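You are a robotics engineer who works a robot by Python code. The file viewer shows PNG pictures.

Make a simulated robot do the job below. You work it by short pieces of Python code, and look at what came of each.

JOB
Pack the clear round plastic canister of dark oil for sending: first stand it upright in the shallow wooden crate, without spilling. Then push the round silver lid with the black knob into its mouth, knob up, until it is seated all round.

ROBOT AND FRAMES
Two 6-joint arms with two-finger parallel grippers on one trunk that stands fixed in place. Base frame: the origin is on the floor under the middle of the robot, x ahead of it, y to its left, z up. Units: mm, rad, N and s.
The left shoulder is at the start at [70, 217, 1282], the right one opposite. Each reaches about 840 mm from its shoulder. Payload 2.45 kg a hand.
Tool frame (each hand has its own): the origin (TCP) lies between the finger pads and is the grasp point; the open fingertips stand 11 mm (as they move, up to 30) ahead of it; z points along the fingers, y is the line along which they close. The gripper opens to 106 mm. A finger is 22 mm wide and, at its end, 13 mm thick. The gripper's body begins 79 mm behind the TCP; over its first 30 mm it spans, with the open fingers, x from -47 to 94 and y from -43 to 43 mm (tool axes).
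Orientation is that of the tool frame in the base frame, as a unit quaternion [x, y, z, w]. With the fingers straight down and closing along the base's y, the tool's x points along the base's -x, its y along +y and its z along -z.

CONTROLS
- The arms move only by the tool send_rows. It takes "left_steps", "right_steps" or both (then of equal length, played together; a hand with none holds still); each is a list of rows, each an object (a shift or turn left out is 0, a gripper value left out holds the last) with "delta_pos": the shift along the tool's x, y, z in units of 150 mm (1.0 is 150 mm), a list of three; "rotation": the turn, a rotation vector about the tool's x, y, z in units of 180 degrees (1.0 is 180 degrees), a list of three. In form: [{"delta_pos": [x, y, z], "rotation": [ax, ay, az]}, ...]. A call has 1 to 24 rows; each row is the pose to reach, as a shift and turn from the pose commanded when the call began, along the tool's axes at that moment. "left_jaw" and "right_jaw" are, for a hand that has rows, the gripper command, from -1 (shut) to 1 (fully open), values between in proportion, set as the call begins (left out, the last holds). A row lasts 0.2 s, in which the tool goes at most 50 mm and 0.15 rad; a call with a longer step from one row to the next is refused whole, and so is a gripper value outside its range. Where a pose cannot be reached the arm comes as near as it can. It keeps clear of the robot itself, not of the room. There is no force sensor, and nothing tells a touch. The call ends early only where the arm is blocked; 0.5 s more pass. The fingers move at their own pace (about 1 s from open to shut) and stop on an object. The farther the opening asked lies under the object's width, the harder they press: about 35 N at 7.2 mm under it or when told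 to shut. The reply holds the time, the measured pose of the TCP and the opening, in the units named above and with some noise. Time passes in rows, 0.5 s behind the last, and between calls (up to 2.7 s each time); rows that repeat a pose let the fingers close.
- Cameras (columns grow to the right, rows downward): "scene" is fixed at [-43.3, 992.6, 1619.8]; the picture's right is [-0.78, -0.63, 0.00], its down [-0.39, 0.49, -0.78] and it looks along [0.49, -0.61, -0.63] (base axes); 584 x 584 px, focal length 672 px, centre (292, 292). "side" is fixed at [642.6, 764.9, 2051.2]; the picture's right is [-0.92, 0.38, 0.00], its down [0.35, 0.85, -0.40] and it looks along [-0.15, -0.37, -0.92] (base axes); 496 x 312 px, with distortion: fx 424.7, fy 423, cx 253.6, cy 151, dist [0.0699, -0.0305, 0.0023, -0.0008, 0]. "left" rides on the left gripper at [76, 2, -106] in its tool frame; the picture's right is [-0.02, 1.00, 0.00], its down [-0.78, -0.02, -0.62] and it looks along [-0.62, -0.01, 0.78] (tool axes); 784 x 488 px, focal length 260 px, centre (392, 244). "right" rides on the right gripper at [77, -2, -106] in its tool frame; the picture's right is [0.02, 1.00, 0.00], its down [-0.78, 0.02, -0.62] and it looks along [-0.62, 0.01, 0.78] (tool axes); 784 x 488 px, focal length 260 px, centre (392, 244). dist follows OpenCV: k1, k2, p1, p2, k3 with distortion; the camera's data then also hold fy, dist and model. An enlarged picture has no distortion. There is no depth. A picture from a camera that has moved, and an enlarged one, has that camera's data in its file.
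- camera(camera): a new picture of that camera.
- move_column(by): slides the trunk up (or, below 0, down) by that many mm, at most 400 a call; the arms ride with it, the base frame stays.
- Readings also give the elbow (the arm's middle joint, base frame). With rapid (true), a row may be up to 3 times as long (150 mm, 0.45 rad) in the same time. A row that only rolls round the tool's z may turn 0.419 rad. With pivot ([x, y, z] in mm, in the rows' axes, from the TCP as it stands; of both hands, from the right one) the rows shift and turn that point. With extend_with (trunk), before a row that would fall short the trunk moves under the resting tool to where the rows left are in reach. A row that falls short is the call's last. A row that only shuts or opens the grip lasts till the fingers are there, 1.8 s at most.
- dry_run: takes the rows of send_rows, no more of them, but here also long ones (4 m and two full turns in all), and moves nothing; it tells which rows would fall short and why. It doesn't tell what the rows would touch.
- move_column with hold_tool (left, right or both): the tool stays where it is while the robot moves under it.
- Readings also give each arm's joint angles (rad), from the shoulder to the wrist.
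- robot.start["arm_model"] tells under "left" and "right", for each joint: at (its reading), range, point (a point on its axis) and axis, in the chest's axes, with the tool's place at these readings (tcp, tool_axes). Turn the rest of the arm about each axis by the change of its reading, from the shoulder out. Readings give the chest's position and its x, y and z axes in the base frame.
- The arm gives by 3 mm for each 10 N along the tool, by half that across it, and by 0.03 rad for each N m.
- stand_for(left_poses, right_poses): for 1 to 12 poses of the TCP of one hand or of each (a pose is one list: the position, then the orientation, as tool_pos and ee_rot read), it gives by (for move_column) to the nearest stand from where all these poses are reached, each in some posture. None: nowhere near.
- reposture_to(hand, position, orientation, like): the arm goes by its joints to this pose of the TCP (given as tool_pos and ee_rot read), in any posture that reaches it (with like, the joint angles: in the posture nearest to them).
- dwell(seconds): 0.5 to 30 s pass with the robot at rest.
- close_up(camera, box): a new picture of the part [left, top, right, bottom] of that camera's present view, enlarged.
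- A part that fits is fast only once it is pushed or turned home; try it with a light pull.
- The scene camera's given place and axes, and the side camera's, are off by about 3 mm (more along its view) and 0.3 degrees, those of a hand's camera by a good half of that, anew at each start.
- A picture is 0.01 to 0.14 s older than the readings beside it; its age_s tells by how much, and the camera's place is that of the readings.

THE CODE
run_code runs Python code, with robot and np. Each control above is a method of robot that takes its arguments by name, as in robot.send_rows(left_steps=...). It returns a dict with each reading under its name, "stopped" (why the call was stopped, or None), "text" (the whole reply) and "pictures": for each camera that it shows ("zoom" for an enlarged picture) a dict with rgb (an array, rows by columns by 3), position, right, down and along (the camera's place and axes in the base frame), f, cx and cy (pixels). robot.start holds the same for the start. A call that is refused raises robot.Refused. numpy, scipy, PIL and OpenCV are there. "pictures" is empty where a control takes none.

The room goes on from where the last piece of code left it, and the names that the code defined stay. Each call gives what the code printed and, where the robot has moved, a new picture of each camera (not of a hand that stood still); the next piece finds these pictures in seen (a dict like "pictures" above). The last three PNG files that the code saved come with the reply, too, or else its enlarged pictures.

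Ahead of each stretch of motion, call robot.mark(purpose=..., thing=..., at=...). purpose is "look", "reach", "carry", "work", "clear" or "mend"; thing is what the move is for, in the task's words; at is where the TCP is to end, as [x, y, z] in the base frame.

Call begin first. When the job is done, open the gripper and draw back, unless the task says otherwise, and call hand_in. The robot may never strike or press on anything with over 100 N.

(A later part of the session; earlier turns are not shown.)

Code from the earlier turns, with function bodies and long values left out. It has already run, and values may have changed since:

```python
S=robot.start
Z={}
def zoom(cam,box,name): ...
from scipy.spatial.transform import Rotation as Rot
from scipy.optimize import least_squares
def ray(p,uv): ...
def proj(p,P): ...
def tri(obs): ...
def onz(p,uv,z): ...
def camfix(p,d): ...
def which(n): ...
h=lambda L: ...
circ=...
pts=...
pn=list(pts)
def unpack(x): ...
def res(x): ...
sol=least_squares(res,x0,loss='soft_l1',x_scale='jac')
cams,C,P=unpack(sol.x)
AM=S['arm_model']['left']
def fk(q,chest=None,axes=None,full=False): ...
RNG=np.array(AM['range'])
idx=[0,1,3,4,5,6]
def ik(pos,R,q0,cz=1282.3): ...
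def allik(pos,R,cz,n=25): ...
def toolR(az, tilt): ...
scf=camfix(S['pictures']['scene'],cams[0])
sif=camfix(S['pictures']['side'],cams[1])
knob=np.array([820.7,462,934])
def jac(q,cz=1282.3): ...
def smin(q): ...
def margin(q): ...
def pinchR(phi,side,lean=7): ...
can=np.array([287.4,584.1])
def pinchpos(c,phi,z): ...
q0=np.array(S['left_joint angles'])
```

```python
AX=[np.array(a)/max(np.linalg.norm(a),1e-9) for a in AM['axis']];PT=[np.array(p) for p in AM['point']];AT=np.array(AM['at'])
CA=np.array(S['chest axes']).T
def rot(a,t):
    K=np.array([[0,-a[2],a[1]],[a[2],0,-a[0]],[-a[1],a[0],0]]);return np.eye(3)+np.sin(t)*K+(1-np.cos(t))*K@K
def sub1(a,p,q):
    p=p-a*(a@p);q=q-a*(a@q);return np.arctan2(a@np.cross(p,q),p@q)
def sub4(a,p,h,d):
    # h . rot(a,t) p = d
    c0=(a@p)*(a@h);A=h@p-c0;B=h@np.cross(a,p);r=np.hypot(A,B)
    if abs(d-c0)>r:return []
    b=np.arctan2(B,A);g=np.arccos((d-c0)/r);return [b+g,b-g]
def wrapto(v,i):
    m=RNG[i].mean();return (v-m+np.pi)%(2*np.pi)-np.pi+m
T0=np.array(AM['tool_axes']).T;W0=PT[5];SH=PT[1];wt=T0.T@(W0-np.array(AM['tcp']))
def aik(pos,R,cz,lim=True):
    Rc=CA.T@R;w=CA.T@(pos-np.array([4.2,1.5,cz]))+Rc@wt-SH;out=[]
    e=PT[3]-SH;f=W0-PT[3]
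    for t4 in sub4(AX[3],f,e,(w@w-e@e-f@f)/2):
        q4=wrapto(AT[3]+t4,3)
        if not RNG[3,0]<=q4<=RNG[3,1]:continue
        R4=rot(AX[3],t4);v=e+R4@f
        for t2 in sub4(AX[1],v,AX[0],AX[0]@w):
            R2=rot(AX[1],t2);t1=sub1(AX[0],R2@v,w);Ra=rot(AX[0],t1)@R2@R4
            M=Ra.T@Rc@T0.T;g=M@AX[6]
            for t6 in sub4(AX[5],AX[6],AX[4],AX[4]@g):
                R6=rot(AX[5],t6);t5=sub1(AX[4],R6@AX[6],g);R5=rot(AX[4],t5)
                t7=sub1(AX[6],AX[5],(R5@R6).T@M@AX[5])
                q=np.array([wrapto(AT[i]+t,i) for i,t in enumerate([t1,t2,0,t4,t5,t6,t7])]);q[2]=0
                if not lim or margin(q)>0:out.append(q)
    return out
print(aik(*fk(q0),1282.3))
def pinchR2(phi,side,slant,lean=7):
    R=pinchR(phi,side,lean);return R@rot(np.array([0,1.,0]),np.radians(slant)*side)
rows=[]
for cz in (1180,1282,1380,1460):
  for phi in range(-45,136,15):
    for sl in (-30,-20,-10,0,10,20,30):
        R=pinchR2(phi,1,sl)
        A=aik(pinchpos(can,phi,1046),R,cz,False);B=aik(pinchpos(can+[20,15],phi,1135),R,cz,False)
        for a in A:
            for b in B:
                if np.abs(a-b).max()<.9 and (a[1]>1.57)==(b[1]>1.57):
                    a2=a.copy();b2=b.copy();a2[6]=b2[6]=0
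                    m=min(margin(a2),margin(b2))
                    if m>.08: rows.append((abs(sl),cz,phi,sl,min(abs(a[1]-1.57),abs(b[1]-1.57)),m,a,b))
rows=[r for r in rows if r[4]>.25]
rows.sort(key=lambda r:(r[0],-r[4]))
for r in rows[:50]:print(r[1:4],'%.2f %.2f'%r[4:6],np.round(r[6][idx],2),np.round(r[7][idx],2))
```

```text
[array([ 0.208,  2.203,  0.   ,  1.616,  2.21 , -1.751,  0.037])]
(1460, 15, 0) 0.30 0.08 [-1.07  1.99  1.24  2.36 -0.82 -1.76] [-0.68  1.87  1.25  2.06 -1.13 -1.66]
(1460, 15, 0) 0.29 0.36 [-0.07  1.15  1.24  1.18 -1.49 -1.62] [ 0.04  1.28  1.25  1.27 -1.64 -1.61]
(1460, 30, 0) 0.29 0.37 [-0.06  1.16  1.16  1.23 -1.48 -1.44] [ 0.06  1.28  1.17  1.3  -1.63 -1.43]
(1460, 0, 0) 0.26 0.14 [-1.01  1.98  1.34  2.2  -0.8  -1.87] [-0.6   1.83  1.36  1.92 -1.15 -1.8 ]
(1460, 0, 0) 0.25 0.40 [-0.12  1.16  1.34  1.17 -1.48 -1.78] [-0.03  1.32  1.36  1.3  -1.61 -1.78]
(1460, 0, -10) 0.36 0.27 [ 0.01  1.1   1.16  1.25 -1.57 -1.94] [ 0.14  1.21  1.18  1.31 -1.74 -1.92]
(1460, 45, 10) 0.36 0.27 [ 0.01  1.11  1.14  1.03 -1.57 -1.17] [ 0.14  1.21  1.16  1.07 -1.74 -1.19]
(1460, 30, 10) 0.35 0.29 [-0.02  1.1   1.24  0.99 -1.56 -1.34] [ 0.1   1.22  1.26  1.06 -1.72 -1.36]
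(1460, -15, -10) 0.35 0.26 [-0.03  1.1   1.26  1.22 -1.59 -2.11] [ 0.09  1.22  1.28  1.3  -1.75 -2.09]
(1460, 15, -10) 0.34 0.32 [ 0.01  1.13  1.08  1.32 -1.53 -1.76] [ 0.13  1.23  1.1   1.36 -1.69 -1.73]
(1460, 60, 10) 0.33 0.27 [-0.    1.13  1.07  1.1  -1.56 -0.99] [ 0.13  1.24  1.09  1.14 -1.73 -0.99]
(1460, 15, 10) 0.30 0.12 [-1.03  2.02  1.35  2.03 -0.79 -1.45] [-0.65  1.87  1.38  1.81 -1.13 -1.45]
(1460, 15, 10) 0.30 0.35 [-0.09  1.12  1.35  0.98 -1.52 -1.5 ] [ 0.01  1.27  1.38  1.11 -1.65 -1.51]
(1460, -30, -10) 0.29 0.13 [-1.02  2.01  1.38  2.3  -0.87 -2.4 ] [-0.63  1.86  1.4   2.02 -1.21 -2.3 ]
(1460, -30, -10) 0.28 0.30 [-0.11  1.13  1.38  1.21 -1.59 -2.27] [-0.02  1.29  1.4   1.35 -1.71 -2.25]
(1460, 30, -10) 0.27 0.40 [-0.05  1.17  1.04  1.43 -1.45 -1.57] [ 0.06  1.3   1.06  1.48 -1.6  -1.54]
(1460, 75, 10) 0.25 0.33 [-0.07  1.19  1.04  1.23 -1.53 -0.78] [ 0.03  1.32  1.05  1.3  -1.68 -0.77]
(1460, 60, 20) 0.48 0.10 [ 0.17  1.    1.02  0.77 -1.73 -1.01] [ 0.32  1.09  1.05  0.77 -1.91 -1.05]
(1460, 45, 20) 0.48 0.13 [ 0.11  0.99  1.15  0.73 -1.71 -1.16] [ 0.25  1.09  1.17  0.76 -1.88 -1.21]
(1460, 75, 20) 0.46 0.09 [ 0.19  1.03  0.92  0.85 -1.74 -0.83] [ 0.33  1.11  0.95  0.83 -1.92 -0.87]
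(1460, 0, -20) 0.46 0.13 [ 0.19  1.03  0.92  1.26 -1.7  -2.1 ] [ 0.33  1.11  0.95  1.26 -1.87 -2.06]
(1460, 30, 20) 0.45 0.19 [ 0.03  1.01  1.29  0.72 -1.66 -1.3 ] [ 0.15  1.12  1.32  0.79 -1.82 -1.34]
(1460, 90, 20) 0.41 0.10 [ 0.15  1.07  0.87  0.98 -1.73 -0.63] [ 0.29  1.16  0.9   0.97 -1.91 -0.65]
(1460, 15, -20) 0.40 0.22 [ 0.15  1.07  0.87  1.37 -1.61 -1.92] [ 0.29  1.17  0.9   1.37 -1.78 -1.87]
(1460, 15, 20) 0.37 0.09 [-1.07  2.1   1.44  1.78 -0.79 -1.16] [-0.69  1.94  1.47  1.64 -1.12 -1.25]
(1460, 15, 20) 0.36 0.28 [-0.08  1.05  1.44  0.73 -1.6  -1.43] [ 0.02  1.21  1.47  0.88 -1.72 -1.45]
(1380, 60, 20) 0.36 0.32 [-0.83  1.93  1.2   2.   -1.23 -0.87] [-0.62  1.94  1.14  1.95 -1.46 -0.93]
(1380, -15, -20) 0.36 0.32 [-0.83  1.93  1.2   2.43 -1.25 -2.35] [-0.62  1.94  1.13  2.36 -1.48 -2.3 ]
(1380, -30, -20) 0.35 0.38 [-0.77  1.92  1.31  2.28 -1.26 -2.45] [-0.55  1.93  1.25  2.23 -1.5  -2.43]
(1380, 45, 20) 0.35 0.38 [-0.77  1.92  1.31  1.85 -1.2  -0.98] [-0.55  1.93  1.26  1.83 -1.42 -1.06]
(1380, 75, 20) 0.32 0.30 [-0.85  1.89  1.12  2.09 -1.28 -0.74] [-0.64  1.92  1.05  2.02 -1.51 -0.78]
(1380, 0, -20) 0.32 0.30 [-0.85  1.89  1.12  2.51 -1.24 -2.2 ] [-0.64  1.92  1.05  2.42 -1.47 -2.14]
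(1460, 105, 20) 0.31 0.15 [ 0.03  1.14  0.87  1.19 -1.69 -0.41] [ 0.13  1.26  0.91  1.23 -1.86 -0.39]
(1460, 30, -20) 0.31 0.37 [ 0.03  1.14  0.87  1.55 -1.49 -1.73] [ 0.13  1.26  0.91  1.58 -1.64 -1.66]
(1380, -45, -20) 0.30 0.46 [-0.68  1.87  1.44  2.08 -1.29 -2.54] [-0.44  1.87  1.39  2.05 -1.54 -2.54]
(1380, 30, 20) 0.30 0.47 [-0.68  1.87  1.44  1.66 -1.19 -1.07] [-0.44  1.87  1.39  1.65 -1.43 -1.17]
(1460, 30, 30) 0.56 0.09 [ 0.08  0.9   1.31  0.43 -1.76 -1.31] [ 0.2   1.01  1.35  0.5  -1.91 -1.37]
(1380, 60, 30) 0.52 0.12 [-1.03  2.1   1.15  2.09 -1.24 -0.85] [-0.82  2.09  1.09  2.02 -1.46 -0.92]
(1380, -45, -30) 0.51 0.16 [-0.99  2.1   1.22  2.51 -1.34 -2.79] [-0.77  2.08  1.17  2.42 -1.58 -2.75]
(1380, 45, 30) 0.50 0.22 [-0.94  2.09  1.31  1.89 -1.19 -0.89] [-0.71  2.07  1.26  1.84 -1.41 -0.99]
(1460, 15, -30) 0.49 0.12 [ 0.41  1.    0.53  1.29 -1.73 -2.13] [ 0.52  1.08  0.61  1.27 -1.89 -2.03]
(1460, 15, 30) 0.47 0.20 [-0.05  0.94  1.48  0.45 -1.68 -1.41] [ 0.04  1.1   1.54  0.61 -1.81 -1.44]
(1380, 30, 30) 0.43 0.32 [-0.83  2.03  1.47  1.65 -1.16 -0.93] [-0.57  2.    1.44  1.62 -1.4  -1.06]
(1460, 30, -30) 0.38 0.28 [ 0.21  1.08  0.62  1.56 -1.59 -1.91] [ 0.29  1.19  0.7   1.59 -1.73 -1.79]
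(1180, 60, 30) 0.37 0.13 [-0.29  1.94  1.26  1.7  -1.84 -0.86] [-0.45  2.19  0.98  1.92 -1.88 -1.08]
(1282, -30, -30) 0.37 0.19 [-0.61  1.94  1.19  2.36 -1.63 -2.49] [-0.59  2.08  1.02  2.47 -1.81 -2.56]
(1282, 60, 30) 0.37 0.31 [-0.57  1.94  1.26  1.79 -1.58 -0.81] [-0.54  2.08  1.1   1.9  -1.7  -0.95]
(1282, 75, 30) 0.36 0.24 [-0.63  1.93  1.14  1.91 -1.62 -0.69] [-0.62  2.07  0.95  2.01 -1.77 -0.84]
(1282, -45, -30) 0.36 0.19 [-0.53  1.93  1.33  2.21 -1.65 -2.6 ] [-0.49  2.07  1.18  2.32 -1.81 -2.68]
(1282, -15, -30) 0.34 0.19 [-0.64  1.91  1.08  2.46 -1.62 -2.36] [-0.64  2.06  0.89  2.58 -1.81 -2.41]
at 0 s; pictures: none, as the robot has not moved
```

```python
CR={k:P[pn.index(k)][:2] for k in 'ABCD'}
cc=np.mean(list(CR.values()),0);eL=((CR['A']-CR['B'])+(CR['D']-CR['C']));eL/=np.linalg.norm(eL);eS=np.array([-eL[1],eL[0]])
print(cc,eL,eS,[( (CR[k]-cc)@eL,(CR[k]-cc)@eS) for k in 'ABCD'])
def crate_pts():
    L=[]
    for a,b in ('AB','BC','CD','DA'):
        for t in np.linspace(0,1,25):L.append(np.r_[CR[a]*(1-t)+CR[b]*t,972])
    return np.array(L)
CP=crate_pts()
def can_pts(c,z0=916):
    a=np.linspace(0,2*np.pi,36,endpoint=False)
    return np.vstack([np.c_[c[0]+r*np.cos(a),c[1]+r*np.sin(a),np.full(36,z0+hh)] for r,hh in((73,138),(69,105),(65,70))])
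def armballs(q,cz):
    p,R,J=fk(q,[4.2,1.5,cz],full=True);B=[]
    for t in np.linspace(0,1,8):B.append((*(J[1]*(1-t)+J[3]*t),55))
    B.append((*J[3],60))
    for t in np.linspace(0,1,12):B.append((*(J[4]*(1-t)+J[5]*t),45))
    for d in (217,190,160,130,110):B.append((*(p-R[:,2]*d),48))
    return np.array(B)
def clear(q,cz,c):
    B=armballs(q,cz)
    d=lambda Q:(np.linalg.norm(B[:,None,:3]-Q[None],axis=2)-B[:,3:]).min()
    n=B[:,:2]@[.7071,.7071];tb=np.where(n>403,B[:,2]-906,np.hypot(403-n,np.maximum(B[:,2]-906,0)))-B[:,3]
    return np.round([d(CP),d(can_pts(c)),tb.min()])
for cpos in (cc,cc+eL*40+eS*10):
  print('can at',cpos);rows=[]
  for az in range(10,50,5):
    for tilt in range(54,76,3):
      for cz in range(1100,1300,20):
        R=toolR(az,tilt);pos=knob-R[:,2]*14
        for q in aik(pos,R,cz):
            if margin(q)>.08 and abs(q[4])<2:
                w=np.linalg.norm(pos-217*R[:,2]-[70.4,216.7,cz])
                rows.append((az,tilt,cz,w,q,clear(q,cz,cpos)))
  rows=[r for r in rows if r[3]<616];rows.sort(key=lambda r:-r[5].min())
  for r in rows[:14]:print(r[:3],round(r[3]),np.round(r[4][idx],2),r[5])
```

```text
[448.724 450.683] [0.704 0.71 ] [-0.71   0.704] [(np.float64(144.86313357762378), np.float64(-104.2852336599915)), (np.float64(-145.26843163829344), np.float64(-104.1840895949492)), (np.float64(-145.38640759991014), np.float64(104.18408959494917)), (np.float64(145.79170566057994), np.float64(104.28523365999145))]
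can at [448.724 450.683]
(35, 60, 1180) 615 [ 1.08  0.22  0.51 -0.49 -0.68 -2.44] [26. 25. 42.]
(35, 57, 1160) 615 [ 1.13  0.23  0.51 -0.41 -0.76 -2.53] [26. 23. 48.]
(35, 66, 1200) 615 [ 1.01  0.21  0.5  -0.69 -0.56 -2.24] [20. 29. 31.]
(35, 54, 1120) 615 [ 1.21  0.23  0.51 -0.34 -0.88 -2.61] [18. 23. 53.]
(30, 66, 1220) 615 [ 0.98  0.24  0.5  -0.57 -0.46 -2.36] [25. 16. 31.]
(30, 69, 1220) 615 [ 0.95  0.23  0.51 -0.68 -0.41 -2.25] [15. 18. 25.]
(35, 63, 1180) 612 [ 1.03  0.22  0.56 -0.54 -0.65 -2.39] [15. 28. 36.]
(30, 63, 1200) 611 [ 0.99  0.25  0.58 -0.41 -0.57 -2.52] [21. 14. 36.]
(30, 60, 1180) 609 [ 1.02  0.25  0.61 -0.32 -0.67 -2.62] [19. 13. 42.]
(35, 57, 1140) 612 [ 1.13  0.23  0.57 -0.38 -0.82 -2.56] [13. 25. 48.]
(40, 63, 1160) 615 [ 1.1   0.19  0.5  -0.66 -0.72 -2.27] [13. 41. 36.]
(30, 57, 1160) 609 [ 1.07  0.26  0.61 -0.26 -0.76 -2.69] [18. 12. 48.]
(35, 60, 1160) 611 [ 1.07  0.23  0.58 -0.45 -0.74 -2.49] [12. 27. 42.]
(40, 60, 1140) 615 [ 1.15  0.2   0.51 -0.57 -0.8  -2.37] [12. 39. 42.]
can at [469.805 486.117]
(30, 54, 1160) 614 [ 1.14  0.26  0.52 -0.24 -0.78 -2.71] [32. 39. 53.]
(30, 60, 1200) 614 [ 1.03  0.25  0.53 -0.36 -0.61 -2.58] [32. 42. 42.]
(30, 57, 1180) 613 [ 1.07  0.25  0.55 -0.28 -0.7  -2.66] [31. 40. 48.]
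(25, 60, 1200) 610 [ 0.99  0.28  0.6  -0.17 -0.59 -2.77] [28. 28. 42.]
(25, 60, 1220) 615 [ 1.01  0.27  0.5  -0.21 -0.51 -2.73] [39. 28. 42.]
(25, 63, 1220) 613 [ 0.96  0.27  0.55 -0.25 -0.47 -2.68] [28. 29. 36.]
(25, 54, 1180) 614 [ 1.1   0.28  0.52 -0.11 -0.72 -2.85] [41. 27. 53.]
(25, 57, 1180) 609 [ 1.04  0.29  0.61 -0.12 -0.69 -2.82] [28. 27. 48.]
(25, 57, 1200) 614 [ 1.04  0.28  0.53 -0.14 -0.63 -2.8 ] [39. 27. 48.]
(25, 54, 1160) 611 [ 1.1   0.29  0.58 -0.09 -0.78 -2.87] [29. 26. 53.]
(35, 57, 1160) 615 [ 1.13  0.23  0.51 -0.41 -0.76 -2.53] [26. 53. 48.]
(35, 60, 1180) 615 [ 1.08  0.22  0.51 -0.49 -0.68 -2.44] [26. 55. 42.]
(30, 66, 1220) 615 [ 0.98  0.24  0.5  -0.57 -0.46 -2.36] [25. 45. 31.]
(30, 63, 1200) 611 [ 0.99  0.25  0.58 -0.41 -0.57 -2.52] [21. 43. 36.]
at 0 s; pictures: none, as the robot has not moved
```

```python
def near(pos,R,cz,qr):
    A=aik(pos,R,cz)
    return min(A,key=lambda a:np.abs(a-qr).sum()) if A else None
p0,R0=fk(q0);q=q0
for cz in (1320,1380,1420,1462):
    q=near(p0,R0,cz,q);print(cz,np.round(q[idx],2))
qa=q
for phi in (15,22,30):
    R=pinchR(phi,1);g=pinchpos(can,phi,1046)
    for d in (110,90,50,0):
        q=near(g-R[:,2]*d,R,1462,np.array([0,1.2,0,1.2,1.2,-1.5,-1.5]));print(phi,d,None if q is None else np.round(q[idx],2))
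R=pinchR(22,1);g=pinchpos(can,22,1046);qb=near(g-R[:,2]*90,R,1462,np.array([0,1.2,0,1.2,1.2,-1.5,-1.5]))
for t in np.linspace(0,1,7):
    p,Rt=fk(qa*(1-t)+qb*t,[4.2,1.5,1462]);print(p,Rt[:,2])
```

```text
1320 [ 0.26  2.04  1.71  2.07 -1.77  0.12]
Traceback (most recent call last):
  File "code13", line 7, in <module>
    q=near(p0,R0,cz,q);print(cz,np.round(q[idx],2))
                                         ~^^^^^
TypeError: 'NoneType' object is not subscriptable
at 0 s; pictures: none, as the robot has not moved
```

```python
qa=q0
for phi in (15,22,30):
    R=pinchR(phi,1);g=pinchpos(can,phi,1046)
    for d in (110,90,70,50,0):
        q=near(g-R[:,2]*d,R,1462,np.array([0,1.2,0,1.2,1.2,-1.5,-1.5]));print(phi,d,None if q is None else np.round(q[idx],2))
R=pinchR(22,1);g=pinchpos(can,22,1046);qb=near(g-R[:,2]*80,R,1462,np.array([0,1.2,0,1.2,1.2,-1.5,-1.5]))
for t in np.linspace(0,1,7):
    p,Rt=fk(qa*(1-t)+qb*t,[4.2,1.5,1462]);print(p,Rt[:,2])
```

```text
15 110 None
15 90 [-0.18  1.44  1.34  1.49 -1.49 -1.54]
15 70 [-0.14  1.36  1.33  1.4  -1.5  -1.55]
15 50 [-0.12  1.29  1.31  1.33 -1.51 -1.57]
15 0 [-0.07  1.14  1.23  1.18 -1.49 -1.62]
22 110 None
22 90 [-0.17  1.44  1.3   1.5  -1.49 -1.46]
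22 70 [-0.14  1.36  1.29  1.42 -1.5  -1.47]
22 50 [-0.11  1.29  1.27  1.35 -1.5  -1.49]
22 0 [-0.05  1.14  1.19  1.19 -1.49 -1.54]
30 110 None
30 90 [-0.2   1.46  1.26  1.55 -1.46 -1.37]
30 70 [-0.15  1.37  1.25  1.46 -1.48 -1.38]
30 50 [-0.12  1.31  1.23  1.38 -1.49 -1.39]
30 0 [-0.05  1.15  1.15  1.22 -1.48 -1.44]
[ 377.815  468.898 1499.093] [ 0.001  0.    -1.   ]
[ 398.057  502.927 1453.125] [ 0.014 -0.017 -1.   ]
[ 411.075  534.726 1399.079] [ 0.016 -0.03  -0.999]
[ 415.266  563.102 1337.747] [ 0.004 -0.038 -0.999]
[ 409.238  586.742 1270.427] [-0.021 -0.043 -0.999]
[ 391.933  604.299 1198.915] [-0.06  -0.045 -0.997]
[ 362.746  614.491 1125.442] [-0.113 -0.046 -0.993]
at 0 s; pictures: none, as the robot has not moved
```

```python
PHI=22
Rg=pinchR(PHI,1);g=pinchpos(can,PHI,1046);pre=g-Rg[:,2]*65
qb=near(pre,Rg,1462,np.array([0,1.2,0,1.2,1.2,-1.5,-1.5]))
robot.mark(purpose='reach',thing='canister of dark oil',at=[float(v) for v in g])
r=robot.move_column(by=180);print(r['text'])
r=robot.reposture_to(hand='left',position=[float(v) for v in pre],orientation=[float(v) for v in Rot.from_matrix(Rg).as_quat()],like=[float(v) for v in qb])
print(r['text']);print(pre,Rot.from_matrix(Rg).as_quat())
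```

```text
t: 2.9
left_tool_pos: [381.7, 470.9, 1495.4]
left_ee_rot: [0.001, 1.0, -0.001, -0.001]
left_grip_width: 106.0
left_joint angles: [0.206, 2.203, 0.0, 1.616, 2.211, -1.751, 0.037]
left_elbow: [63.1, 456.7, 1642.5]
right_tool_pos: [641.8, -215.8, 1205.6]
right_ee_rot: [0.0, 1.0, -0.001, -0.001]
right_grip_width: 106.1
right_joint angles: [0.969, 0.0, 0.0, 1.03, 0.0, -1.997, 0.0]
right_elbow: [329.7, -215.4, 1316.8]
trunk travel left (down, up): [-935.0, 5.0]
chest position: [5.3, 1.3, 1460.6]
chest axes: [[1.0, 0.0, -0.0033], [0.0, 1.0, -0.0013], [0.0033, 0.0013, 1.0]]
t: 5.1
left_tool_pos: [364.4, 615.4, 1107.5]
left_ee_rot: [0.558, 0.827, -0.053, -0.035]
left_grip_width: 106.0
left_joint angles: [-0.147, 1.365, 0.0, 1.29, 1.426, -1.494, -1.47]
left_elbow: [89.5, 508.9, 1397.8]
right_tool_pos: [640.8, -215.9, 1204.9]
right_ee_rot: [0.0, 1.0, -0.001, -0.001]
right_grip_width: 106.1
right_joint angles: [0.972, 0.002, 0.0, 1.031, 0.002, -2.004, -0.002]
right_elbow: [333.4, -219.8, 1315.2]
trunk travel left (down, up): [-935.0, 5.0]
chest position: [4.3, 2.1, 1458.5]
chest axes: [[1.0, 0.0, -0.0031], [0.0, 1.0, -0.0015], [0.0031, 0.0015, 1.0]]
[ 361.038  613.852 1110.515] [ 0.558  0.827 -0.051 -0.034]
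at 5 s; pictures: scene, right, left, side
```

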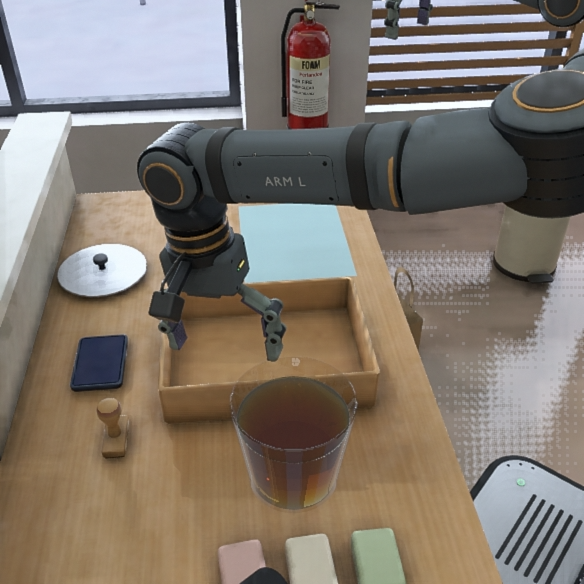

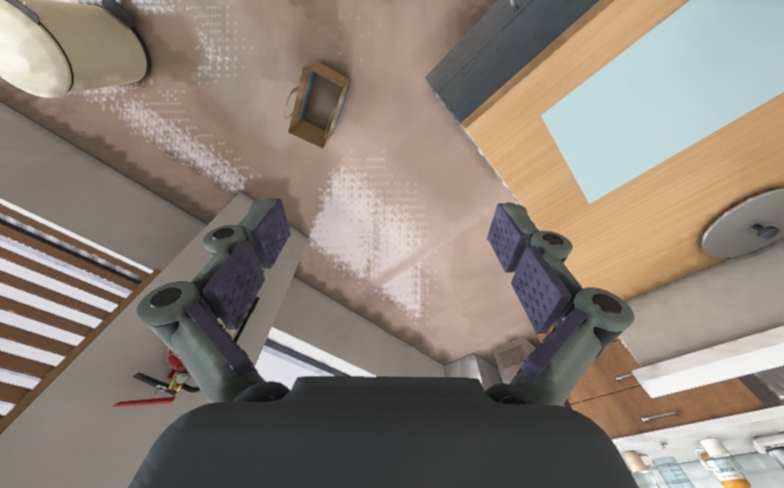

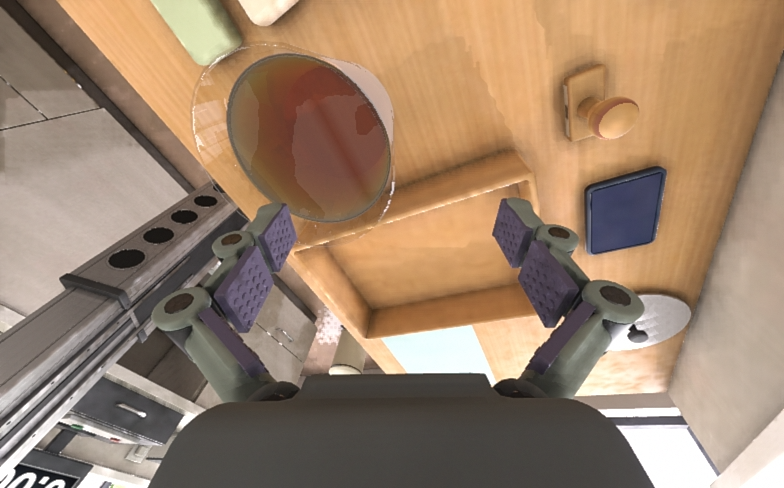

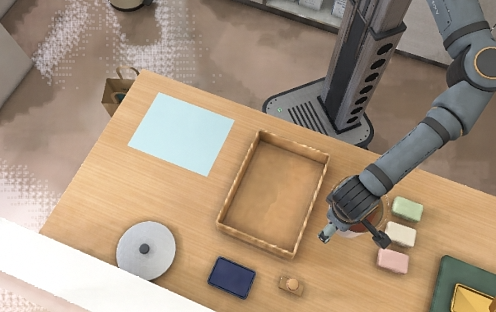

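```python
last=r
p=zoom('left',[130,30,450,250],'l2_can')
p=zoom('left',[260,130,620,350],'l2_crate')
p=zoom('left',[290,140,430,240],'l2_rim')
for i in range(4):
    rr=robot.camera(camera='left');print({k:v for k,v in rr.items() if k in('t','left_tool_pos','left_ee_rot','chest position')},rr['pictures']['left']['position'])
```

```text
l2_can {'position': array([ 350.3,  691.4, 1213.3]), 'right': array([ 0.928,  0.352, -0.124]), 'down': array([ 0.349, -0.703,  0.619]), 'along': array([ 0.13 , -0.618, -0.775]), 'f': 576.5, 'cx': 618.3, 'cy': 474.7, 'age_s': 0.092, 'rgb': (488, 784, 3)}
l2_crate {'position': array([ 350.3,  691.4, 1213.3]), 'right': array([ 0.928,  0.352, -0.124]), 'down': array([ 0.349, -0.703,  0.619]), 'along': array([ 0.13 , -0.618, -0.775]), 'f': 566.0, 'cx': 287.5, 'cy': 252.7, 'age_s': 0.092, 'rgb': (488, 784, 3)}
l2_rim {'position': array([ 350.3,  691.4, 1213.3]), 'right': array([ 0.928,  0.352, -0.124]), 'down': array([ 0.349, -0.703,  0.619]), 'along': array([ 0.13 , -0.618, -0.775]), 'f': 1268.4, 'cx': 548.2, 'cy': 507.5, 'age_s': 0.092, 'rgb': (488, 784, 3)}
{} [ 350.3  691.4 1213.3]
{} [ 350.3  691.4 1213.3]
{} [ 350.3  691.4 1213.3]
{} [ 350.3  691.4 1213.3]
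at 5 s; pictures: l2_can.png, l2_crate.png, l2_rim.png
```

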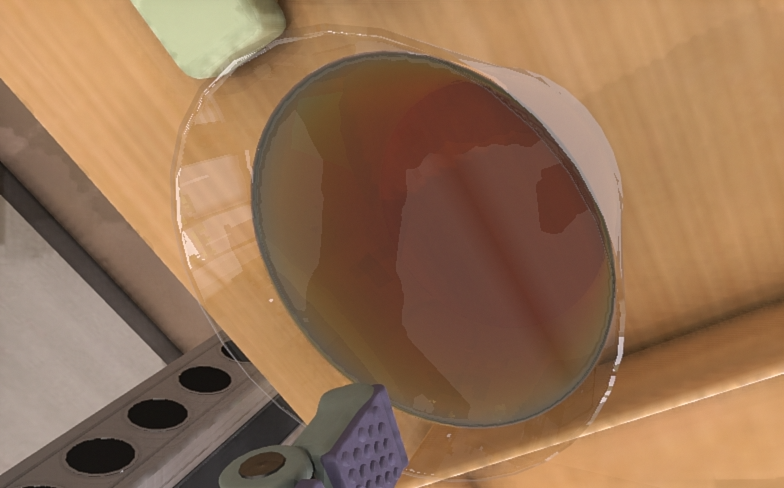

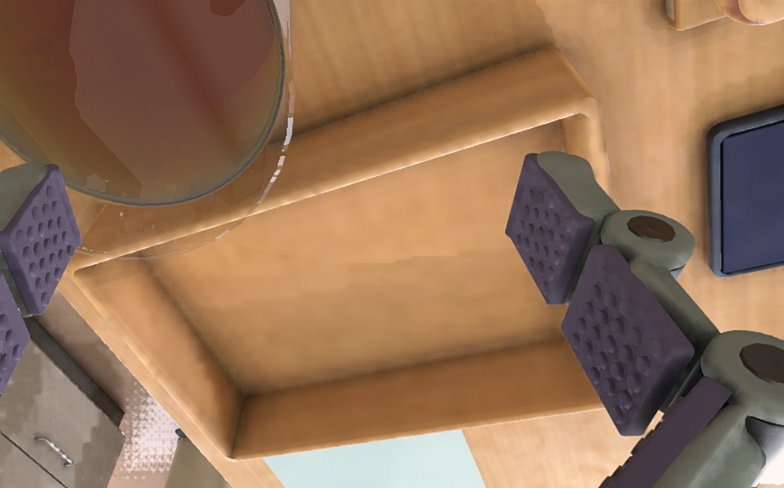

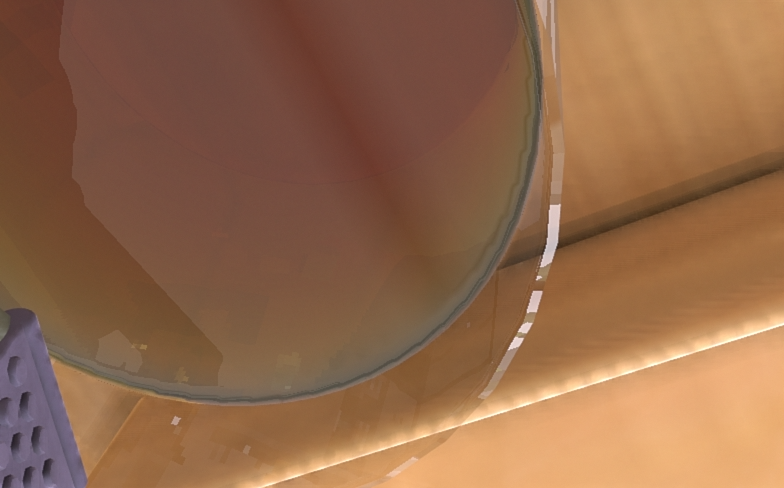

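```python
def camfixL(p,d):
    B=np.c_[p['right'],p['down'],p['along']]
    return camfix(p,np.r_[B@d[:3],B@d[3:]])
circ['rim']+=[('l2_can',[(330,25),(255,47),(205,85),(178,135),(171,190),(183,265),(215,340),(270,410),(470,481),(545,462),(597,420),(623,355),(625,300),(400,37)]),
              ('l2_rim',[(564,160),(559,240),(542,295),(522,345),(490,396),(416,463)])]
circ['oil']+=[('l2_can',[(385,52),(300,83),(252,195),(285,310),(490,427),(580,387),(615,285),(585,175),(500,87)]),('l2_rim',[(541,100),(497,268),(400,365),(240,405),(100,382)])]
circ['bot']+=[('l2_can',[(545,77),(590,112),(615,160),(622,195)])]
pts['D']+=[('l2_crate',(592,103))];pts['C']+=[('l2_crate',(64,272))];pts['B']+=[('l2_crate',(228,461))]
def fixed(n,cams):
    k=n.split('_')[0]
    if k=='sc':return camfix(Z[n],cams[0])
    if k=='si':return camfix(Z[n],cams[1])
    p=camfixL(Z[n],cams[2])
    return camfix(p,cams[3] if k=='l' else cams[4])
def unpack(x):
    cams=x[:30].reshape(5,6);c=x[30:42];P=x[42:].reshape(-1,3)
    C={'rim':(c[0],c[1],c[2],c[3]),'oil':(c[0],c[1],c[4],c[5]),'bot':(c[0],c[1],c[6],c[7]),'lid':(c[8],c[9],c[10],c[11])}
    return cams,C,P
def res(x):
    cams,C,P=unpack(x);r=[]
    for i,(s,a) in enumerate([(2.2,.004),(2.2,.004),(1.2,.002),(.7,.001),(.7,.001)]):
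        r+=list(cams[i,:3]/s)+list(cams[i,3:]/a)
    for k,L in circ.items():
        cx,cy,z,R=C[k]
        for n,uvs in L:
            p=fixed(n,cams)
            for uv in uvs:
                X=onz(p,uv,z);r.append((np.hypot(X[0]-cx,X[1]-cy)-R)/0.7)
    for i,k in enumerate(pn):
        for n,uv in pts[k]:
            o,d=ray(fixed(n,cams),uv);e=(P[i]-o)-d*((P[i]-o)@d)
            r+=list(e/(2.0 if k in 'ABCD' else 1.0))
    r.append((P[4,2]-P[5,2])/0.5);r.append((P[4,2]-C['bot'][2])/0.7)
    for i in range(1,4):r.append((P[i,2]-P[0,2])/1)
    r+= [(P[6,0]-C['lid'][0])/.5,(P[6,1]-C['lid'][1])/.5]
    return np.array(r)
x1=np.r_[sol.x[:12],np.zeros(18),sol.x[18:]]
sol2=least_squares(res,x1,loss='soft_l1',x_scale='jac')
cams,C,P=unpack(sol2.x)
print(cams[:,:3],np.degrees(cams[:,3:]));print({k:np.array(v) for k,v in C.items()});print(dict(zip(pn,P)));print(np.std(sol2.fun))
print(np.sqrt(np.diag(np.linalg.inv(sol2.jac.T@sol2.jac)))[30:42])
Rt=Rot.from_quat(last['left_ee_rot']).as_matrix();tp=np.array(last['left_tool_pos'])
def ontool_y(p,uv,y,Rt,tp):
    o,d=ray(p,uv);o=Rt.T@(o-tp);d=Rt.T@d;return o+d*(y-o[1])/d[1]
pl=Z['l2_crate']
print('cam in tool',Rt.T@(pl['position']-tp))
for uv in [(527,154),(506,233),(550,303),(570,222)]:print(ontool_y(pl,uv,53,Rt,tp))
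for uv in [(57,166),(80,243),(38,314)]:print(ontool_y(pl,uv,-53,Rt,tp))
```

```text
[[ 0.679  2.921  1.603]
 [ 0.016 -1.016 -0.142]
 [-0.532  0.792  3.959]
 [ 0.248  0.246 -0.227]
 [-0.334 -0.356  0.1  ]] [[-0.075 -0.276  0.152]
 [-0.174 -0.003  0.046]
 [-0.012  0.039  0.048]
 [ 0.006  0.007 -0.004]
 [-0.006 -0.012  0.002]]
{'rim': array([ 290.639,  584.703, 1039.693,   73.291]), 'oil': array([ 290.639,  584.703, 1010.918,   66.418]), 'bot': array([290.639, 584.703, 900.381,  56.452]), 'lid': array([826.727, 462.089, 908.899,  77.378])}
{'A': array([629.411, 480.285, 967.712]), 'B': array([423.963, 273.547, 967.862]), 'C': array([275.063, 420.884, 967.889]), 'D': array([481.142, 628.861, 967.41 ]), 'p1': array([609.542, 324.41 , 900.493]), 'p2': array([468.902, 184.26 , 900.47 ]), 'kt': array([826.519, 462.093, 934.138])}
0.9490407615126847
[1.007 1.065 2.362 0.243 2.452 0.245 3.046 0.398 1.806 1.423 3.378 0.292]
cam in tool [  75.618    1.828 -106.991]
[14.86  53.     2.835]
[-6.355 53.     2.638]
[ -3.825  53.    -24.44 ]
[ 14.002  53.    -21.559]
[ 10.677 -53.      9.185]
[-11.507 -53.      8.638]
[ -8.511 -53.    -20.237]
at 5 s; pictures: none, as the robot has not moved
```

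```python
from scipy.spatial.transform import Slerp
def cur(r=None):
    r=r or last
    return np.array(r['left_tool_pos'],float),Rot.from_quat(r['left_ee_rot']).as_matrix()
def mkrows(poses,base=None):
    p0,R0=base or cur()
    return [{'delta_pos':[float(v) for v in R0.T@(p-p0)/150],'rotation':[float(v) for v in Rot.from_matrix(R0.T@R).as_rotvec()/np.pi]} for p,R in poses]
def ease(n): 
    t=np.arange(1,n+1)/n;return t*t*(3-2*t)
def line(p1,R1,n,base=None,s=None):
    p0,R0=base or cur();sl=Slerp([0,1],Rot.from_matrix([R0,R1]))
    return [(p0+(p1-p0)*t,sl(min(t,1)).as_matrix()) for t in (ease(n) if s is None else s)]
def show(r):
    print({k:r.get(k) for k in('t','stopped','left_tool_pos','left_ee_rot','left_grip_width','left_joint angles','chest position')})
def go(poses,w=None,base=None,**kw):
    global last
    a=dict(left_steps=mkrows(poses,base),**kw)
    if w is not None:a['left_jaw']=float(np.clip(2*w/106-1,-1,1))
    last=robot.send_rows(**a);show(last);return last
can=np.array(C['rim'][:2]);RIMZ=C['rim'][2]
rad=np.array([np.cos(np.radians(PHI)),np.sin(np.radians(PHI)),0])
Rg=pinchR(PHI,1,6.9);rimpt=np.r_[can,RIMZ]+rad*71.7
g=rimpt-Rg[:,2]*3
print(g)
robot.mark(purpose='reach',thing='canister of dark oil',at=[float(v) for v in g])
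go(line(g-Rg[:,2]*14,Rg,6),w=24)
p=zoom('left',[290,120,490,245],'l3_tips')
p=zoom('scene',[190,340,310,460],'sc3_tips')
```

```text
[ 357.452  611.697 1042.672]
{'t': 7.5, 'stopped': None, 'left_tool_pos': [354.8, 611.3, 1059.1], 'left_ee_rot': [0.559, 0.827, -0.046, -0.034], 'left_grip_width': 24.6, 'left_joint angles': [-0.136, 1.237, 0.0, 1.26, 1.297, -1.454, -1.489], 'chest position': [4.1, 2.3, 1458.5]}
l3_tips {'position': array([ 341.8,  686.7, 1165.2]), 'right': array([ 0.929,  0.351, -0.116]), 'down': array([ 0.344, -0.708,  0.616]), 'along': array([ 0.134, -0.613, -0.779]), 'f': 1014.7, 'cx': 399.8, 'cy': 484.1, 'age_s': 0.065, 'rgb': (488, 784, 3)}
sc3_tips {'position': array([ -43.3,  992.6, 1619.8]), 'right': array([-0.778, -0.628,  0.   ]), 'down': array([-0.393,  0.488, -0.779]), 'along': array([ 0.489, -0.607, -0.626]), 'f': 3271.6, 'cx': 496.4, 'cy': -233.6, 'age_s': 0.091, 'rgb': (584, 584, 3)}
at 7 s; pictures: scene, left, side, l3_tips.png, sc3_tips.png
```

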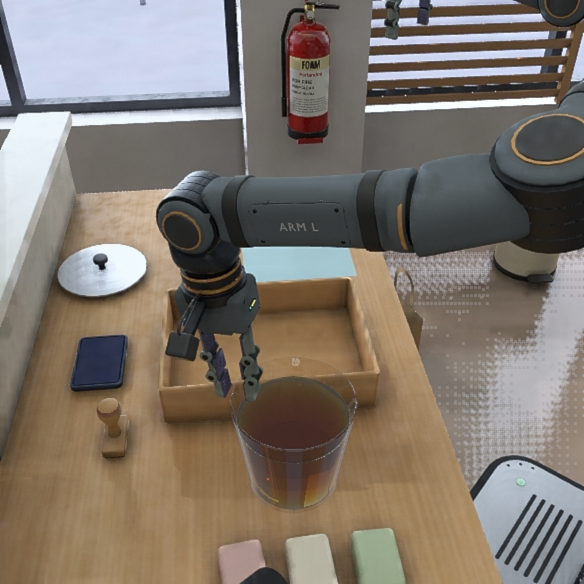

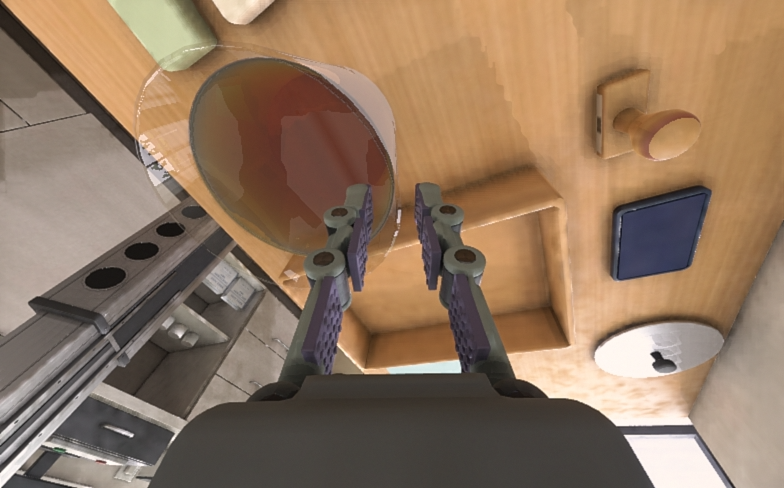

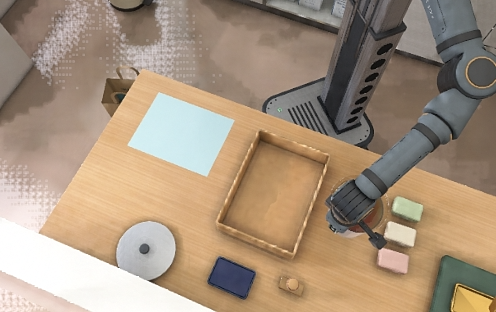

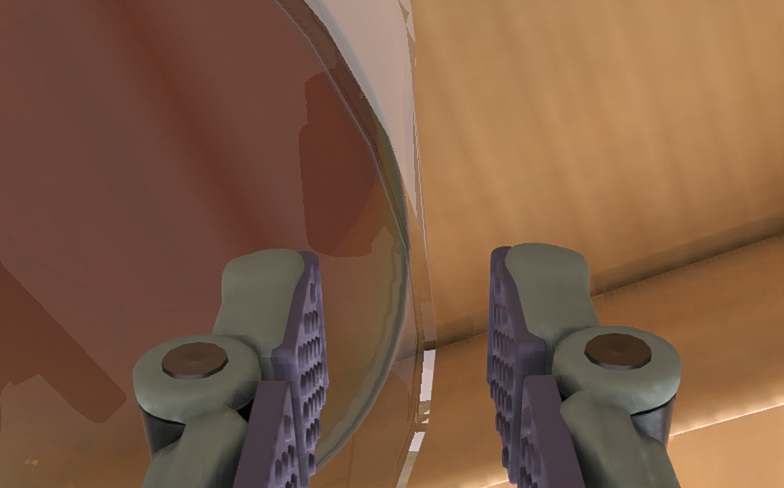

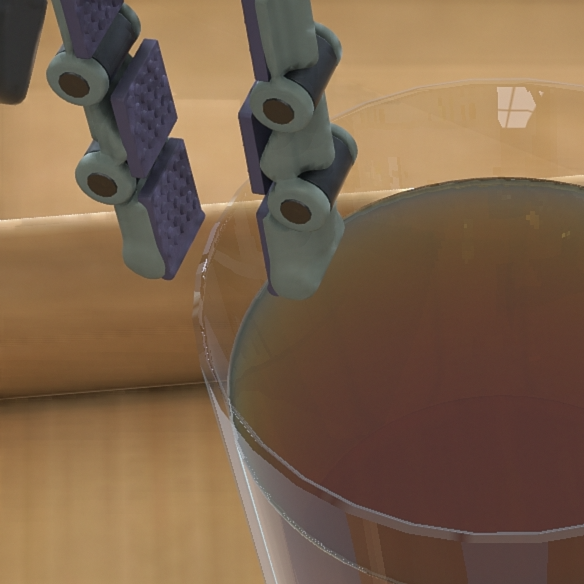

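```python
tp,Rt=cur()
def fx(p,kind): return camfixL(p,cams[2]) if kind=='l' else camfix(p,cams[0 if kind=='sc' else 1])
pl=fx(Z['l3_tips'],'l');ps=fx(Z['sc3_tips'],'sc')
X,e=tri([(pl,(494,249)),(ps,(172,278))]);print('outer +x corner',X,Rt.T@(X-tp),e)
for uv in [(494,249),(487,380)]:print('l',ontool_y(pl,uv,12.8,Rt,tp))
for uv in [(318,254),(328,385)]:print('l',ontool_y(pl,uv,-12.8,Rt,tp))
for uv in [(172,278),(205,215),(148,207),(182,141),(136,178),(176,121),(155,41),(120,97)]:print('sc',ontool_y(ps,uv,12.8,Rt,tp))
print('rimpt in tool',Rt.T@(rimpt-tp))
for uv in [(436,330),(421,335)]:
    X=onz(pl,uv,RIMZ);print(X,np.hypot(*(X[:2]-can)),Rt.T@(X-tp))
```

```text
outer +x corner [ 362.312  624.105 1029.592] [ 8.943 15.037 28.019] [0.1, 0.1]
l [21.252 12.8    2.421]
l [ 2.017 12.8    5.031]
l [ -6.323 -12.8    59.489]
l [-33.302 -12.8    59.231]
sc [12.469 12.8   23.975]
sc [-9.458 12.8   24.06 ]
sc [15.556 12.8   -2.718]
sc [-6.571 12.8   -3.446]
sc [ 17.719  12.8   -14.163]
sc [ -5.912  12.8   -10.576]
sc [ -4.691  12.8   -37.095]
sc [ 16.218  12.8   -38.271]
rimpt in tool [-0.713  4.449 19.02 ]
[ 358.381  614.464 1039.693] 73.99158159831072 [ 1.509  6.689 18.773]
[ 356.77   612.865 1039.693] 71.87845905158888 [ 0.625  4.611 19.008]
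at 7 s; pictures: none, as the robot has not moved
```

```python
tp,Rt=cur()
g=tp+Rt@np.array([0,3.0,17.0]);print(g)
robot.mark(purpose='reach',thing='canister of dark oil',at=[float(v) for v in g])
go(line(g,Rg,4),w=16)
go([cur()],w=0)
G0=cur()
p=zoom('left',[290,120,490,245],'l4_tips')
p=zoom('scene',[210,345,380,515],'sc4_can')
```

```text
[ 355.734  611.764 1041.869]
{'t': 8.7, 'stopped': None, 'left_tool_pos': [357.3, 612.0, 1043.3], 'left_ee_rot': [0.558, 0.827, -0.051, -0.035], 'left_grip_width': 16.4, 'left_joint angles': [-0.068, 1.157, 0.0, 1.208, 1.21, -1.482, -1.527], 'chest position': [4.3, 2.3, 1458.5]}
{'t': 9.4, 'stopped': None, 'left_tool_pos': [355.8, 612.0, 1043.2], 'left_ee_rot': [0.56, 0.826, -0.054, -0.035], 'left_grip_width': 2.7, 'left_joint angles': [-0.058, 1.147, 0.0, 1.199, 1.197, -1.492, -1.539], 'chest position': [2.9, 1.9, 1458.2]}
l4_tips {'position': array([ 341.9,  689. , 1146.8]), 'right': array([ 0.929,  0.347, -0.127]), 'down': array([ 0.347, -0.704,  0.62 ]), 'along': array([ 0.126, -0.62 , -0.774]), 'f': 1014.7, 'cx': 399.8, 'cy': 484.1, 'age_s': 0.081, 'rgb': (488, 784, 3)}
sc4_can {'position': array([ -43.3,  992.6, 1619.8]), 'right': array([-0.778, -0.628,  0.   ]), 'down': array([-0.393,  0.488, -0.779]), 'along': array([ 0.489, -0.607, -0.626]), 'f': 2309.4, 'cx': 281.7, 'cy': -182.1, 'age_s': 0.074, 'rgb': (584, 584, 3)}
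at 9 s; pictures: scene, left, side, l4_tips.png, sc4_can.png
```

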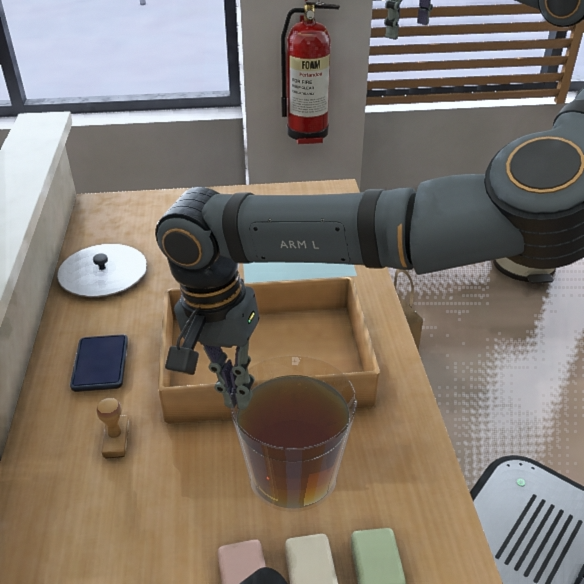

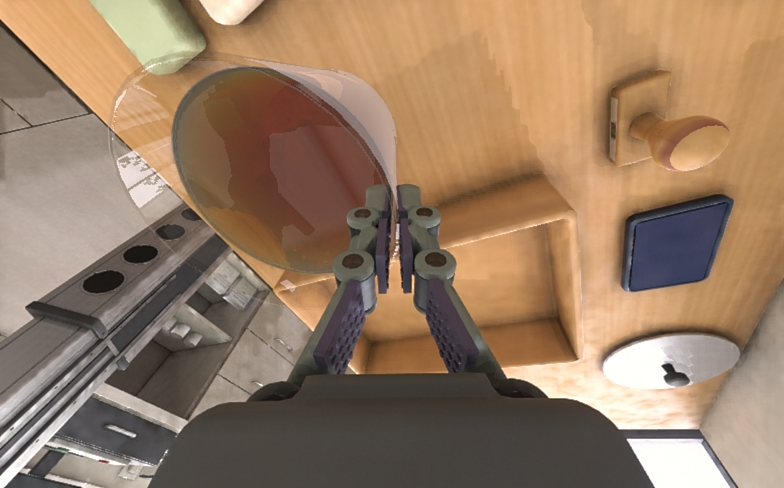

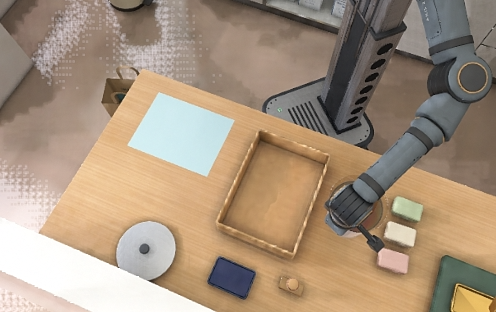

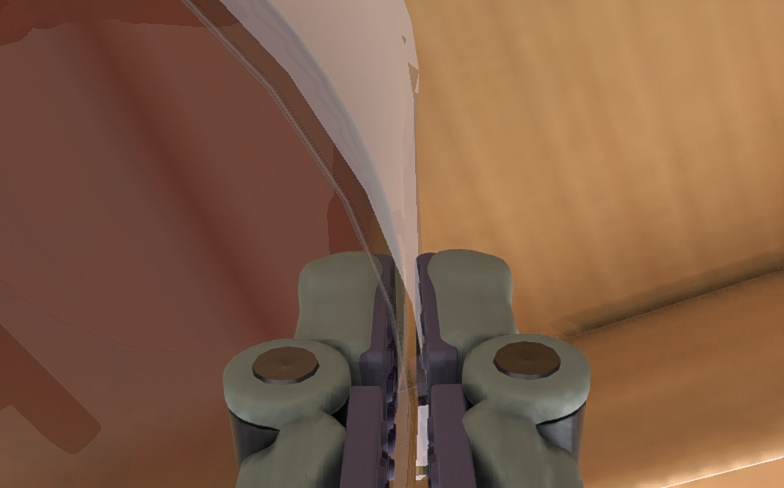

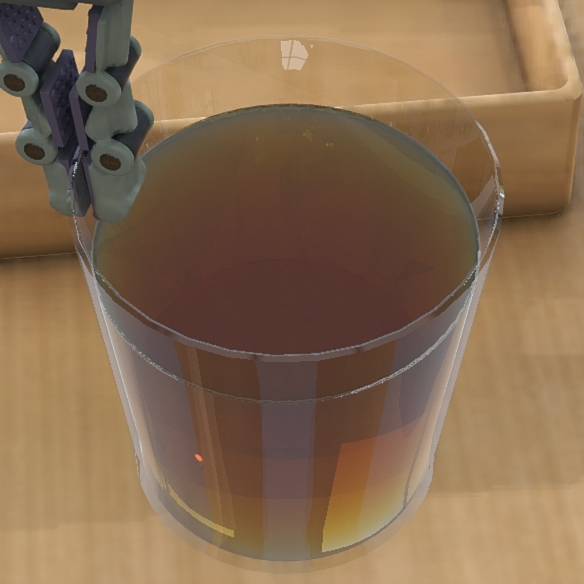

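```python
tp,Rt=cur()
DEST=np.array([472.,483.])
robot.mark(purpose='carry',thing='canister of dark oil',at=[float(v) for v in np.r_[DEST+72*rad[:2],1052]])
go(line(tp+[0,0,22],Rt,8))
p=zoom('left',[290,120,490,245],'l5_tips')
p=zoom('left',[90,30,450,300],'l5_can')
p=zoom('scene',[210,345,380,515],'sc5_can')
```

```text
{'t': 12.5, 'stopped': None, 'left_tool_pos': [355.4, 610.8, 1064.2], 'left_ee_rot': [0.558, 0.827, -0.055, -0.031], 'left_grip_width': 4.5, 'left_joint angles': [-0.143, 1.257, 0.0, 1.265, 1.33, -1.461, -1.489], 'chest position': [5.6, 4.9, 1458.3]}
l5_tips {'position': array([ 342.4,  689.2, 1168.3]), 'right': array([ 0.928,  0.35 , -0.125]), 'down': array([ 0.348, -0.699,  0.625]), 'along': array([ 0.131, -0.624, -0.771]), 'f': 1014.7, 'cx': 399.8, 'cy': 484.1, 'age_s': 0.089, 'rgb': (488, 784, 3)}
l5_can {'position': array([ 342.4,  689.2, 1168.3]), 'right': array([ 0.928,  0.35 , -0.125]), 'down': array([ 0.348, -0.699,  0.625]), 'along': array([ 0.131, -0.624, -0.771]), 'f': 469.8, 'cx': 612.5, 'cy': 386.8, 'age_s': 0.089, 'rgb': (488, 784, 3)}
sc5_can {'position': array([ -43.3,  992.6, 1619.8]), 'right': array([-0.778, -0.628,  0.   ]), 'down': array([-0.393,  0.488, -0.779]), 'along': array([ 0.489, -0.607, -0.626]), 'f': 2309.4, 'cx': 281.7, 'cy': -182.1, 'age_s': 0.082, 'rgb': (584, 584, 3)}
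at 12 s; pictures: scene, left, side, l5_tips.png, l5_can.png, sc5_can.png
```

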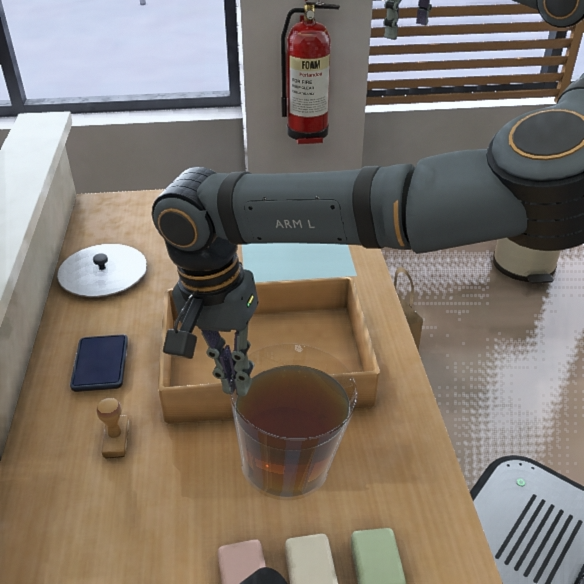

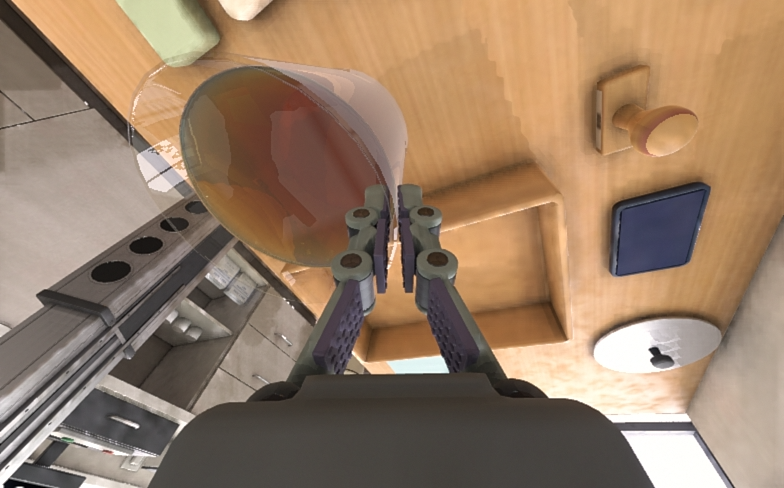

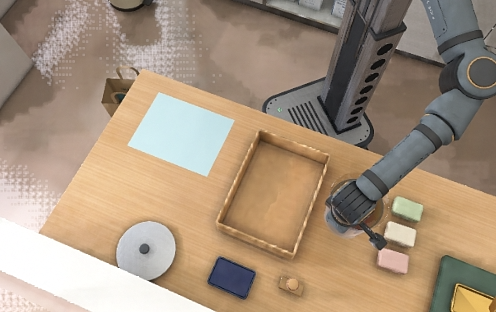

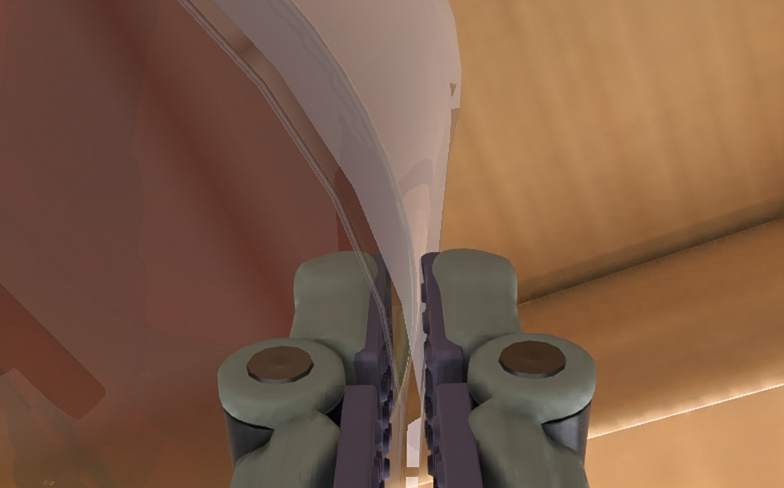

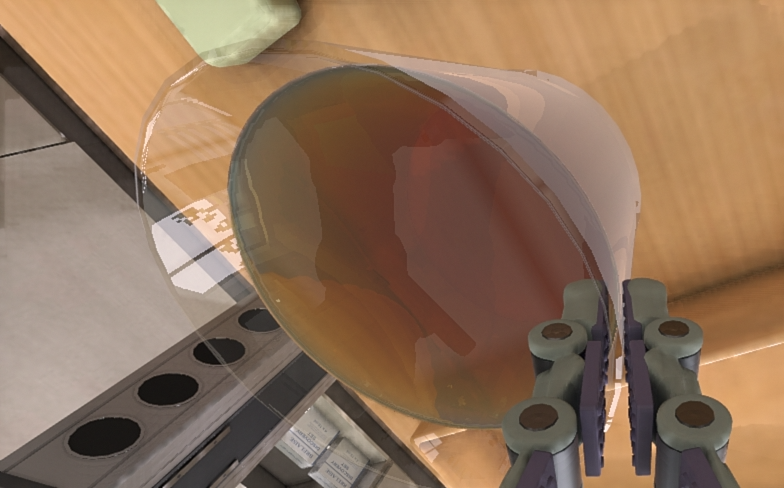

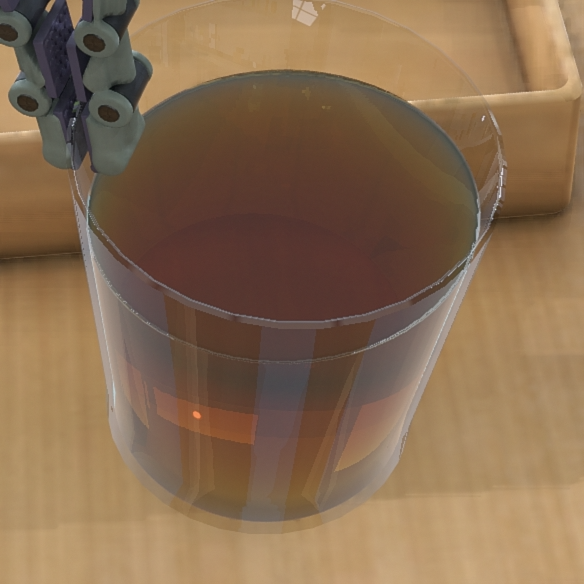

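```python
HC=139.3;RR=73.3;RB=56.45
def fitcan(obs,x0):
    # x: rim centre (3), axis tilt (2); obs: (cam, 'rim'|'bot', uv list)
    def f(x):
        a=np.array([x[3],x[4],1.]);a/=np.linalg.norm(a);r=[]
        for p,k,uvs in obs:
            c=x[:3]-(a*HC if k=='bot' else 0)
            for uv in uvs:
                o,d=ray(p,uv);X=o+d*((c-o)@a)/(d@a);r.append(np.linalg.norm(X-c)-(RB if k=='bot' else RR))
        return np.array(r)
    s=least_squares(f,x0,loss='soft_l1');x=s.x;a=np.array([x[3],x[4],1.]);a/=np.linalg.norm(a)
    b=x[:3]-a*HC;t=np.arccos(a[2])
    print('rim c',x[:3],'tilt deg %.1f'%np.degrees(t),'toward az %.0f'%np.degrees(np.arctan2(a[1],a[0])),'base c',b,'lowest %.1f'%(b[2]-RB*np.sin(t)),'rms %.2f'%np.std(s.fun))
    return x[:3],a
ps=fx(Z['sc5_can'],'sc');pl=fx(Z['l5_can'],'l')
c5,a5=fitcan([(ps,'rim',[(300,328),(210,316),(130,268),(75,195),(420,303),(480,245),(508,170),(490,100),(420,27),(200,15)]),
        (ps,'bot',[(110,430),(150,495),(265,533),(350,510),(398,465)]),
        (pl,'rim',[(240,41),(175,70),(143,115),(134,175),(150,255),(200,335),(280,412),(350,50),(470,115),(560,205)]),
        (pl,'bot',[(545,72),(600,105),(632,160),(641,205)])],[290,584,1055,0,0])
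```

```text
rim c [ 292.216  582.255 1055.68 ] tilt deg 4.8 toward az -159 base c [303.023 586.443 916.863] lowest 912.2 rms 1.57
at 12 s; pictures: none, as the robot has not moved
```

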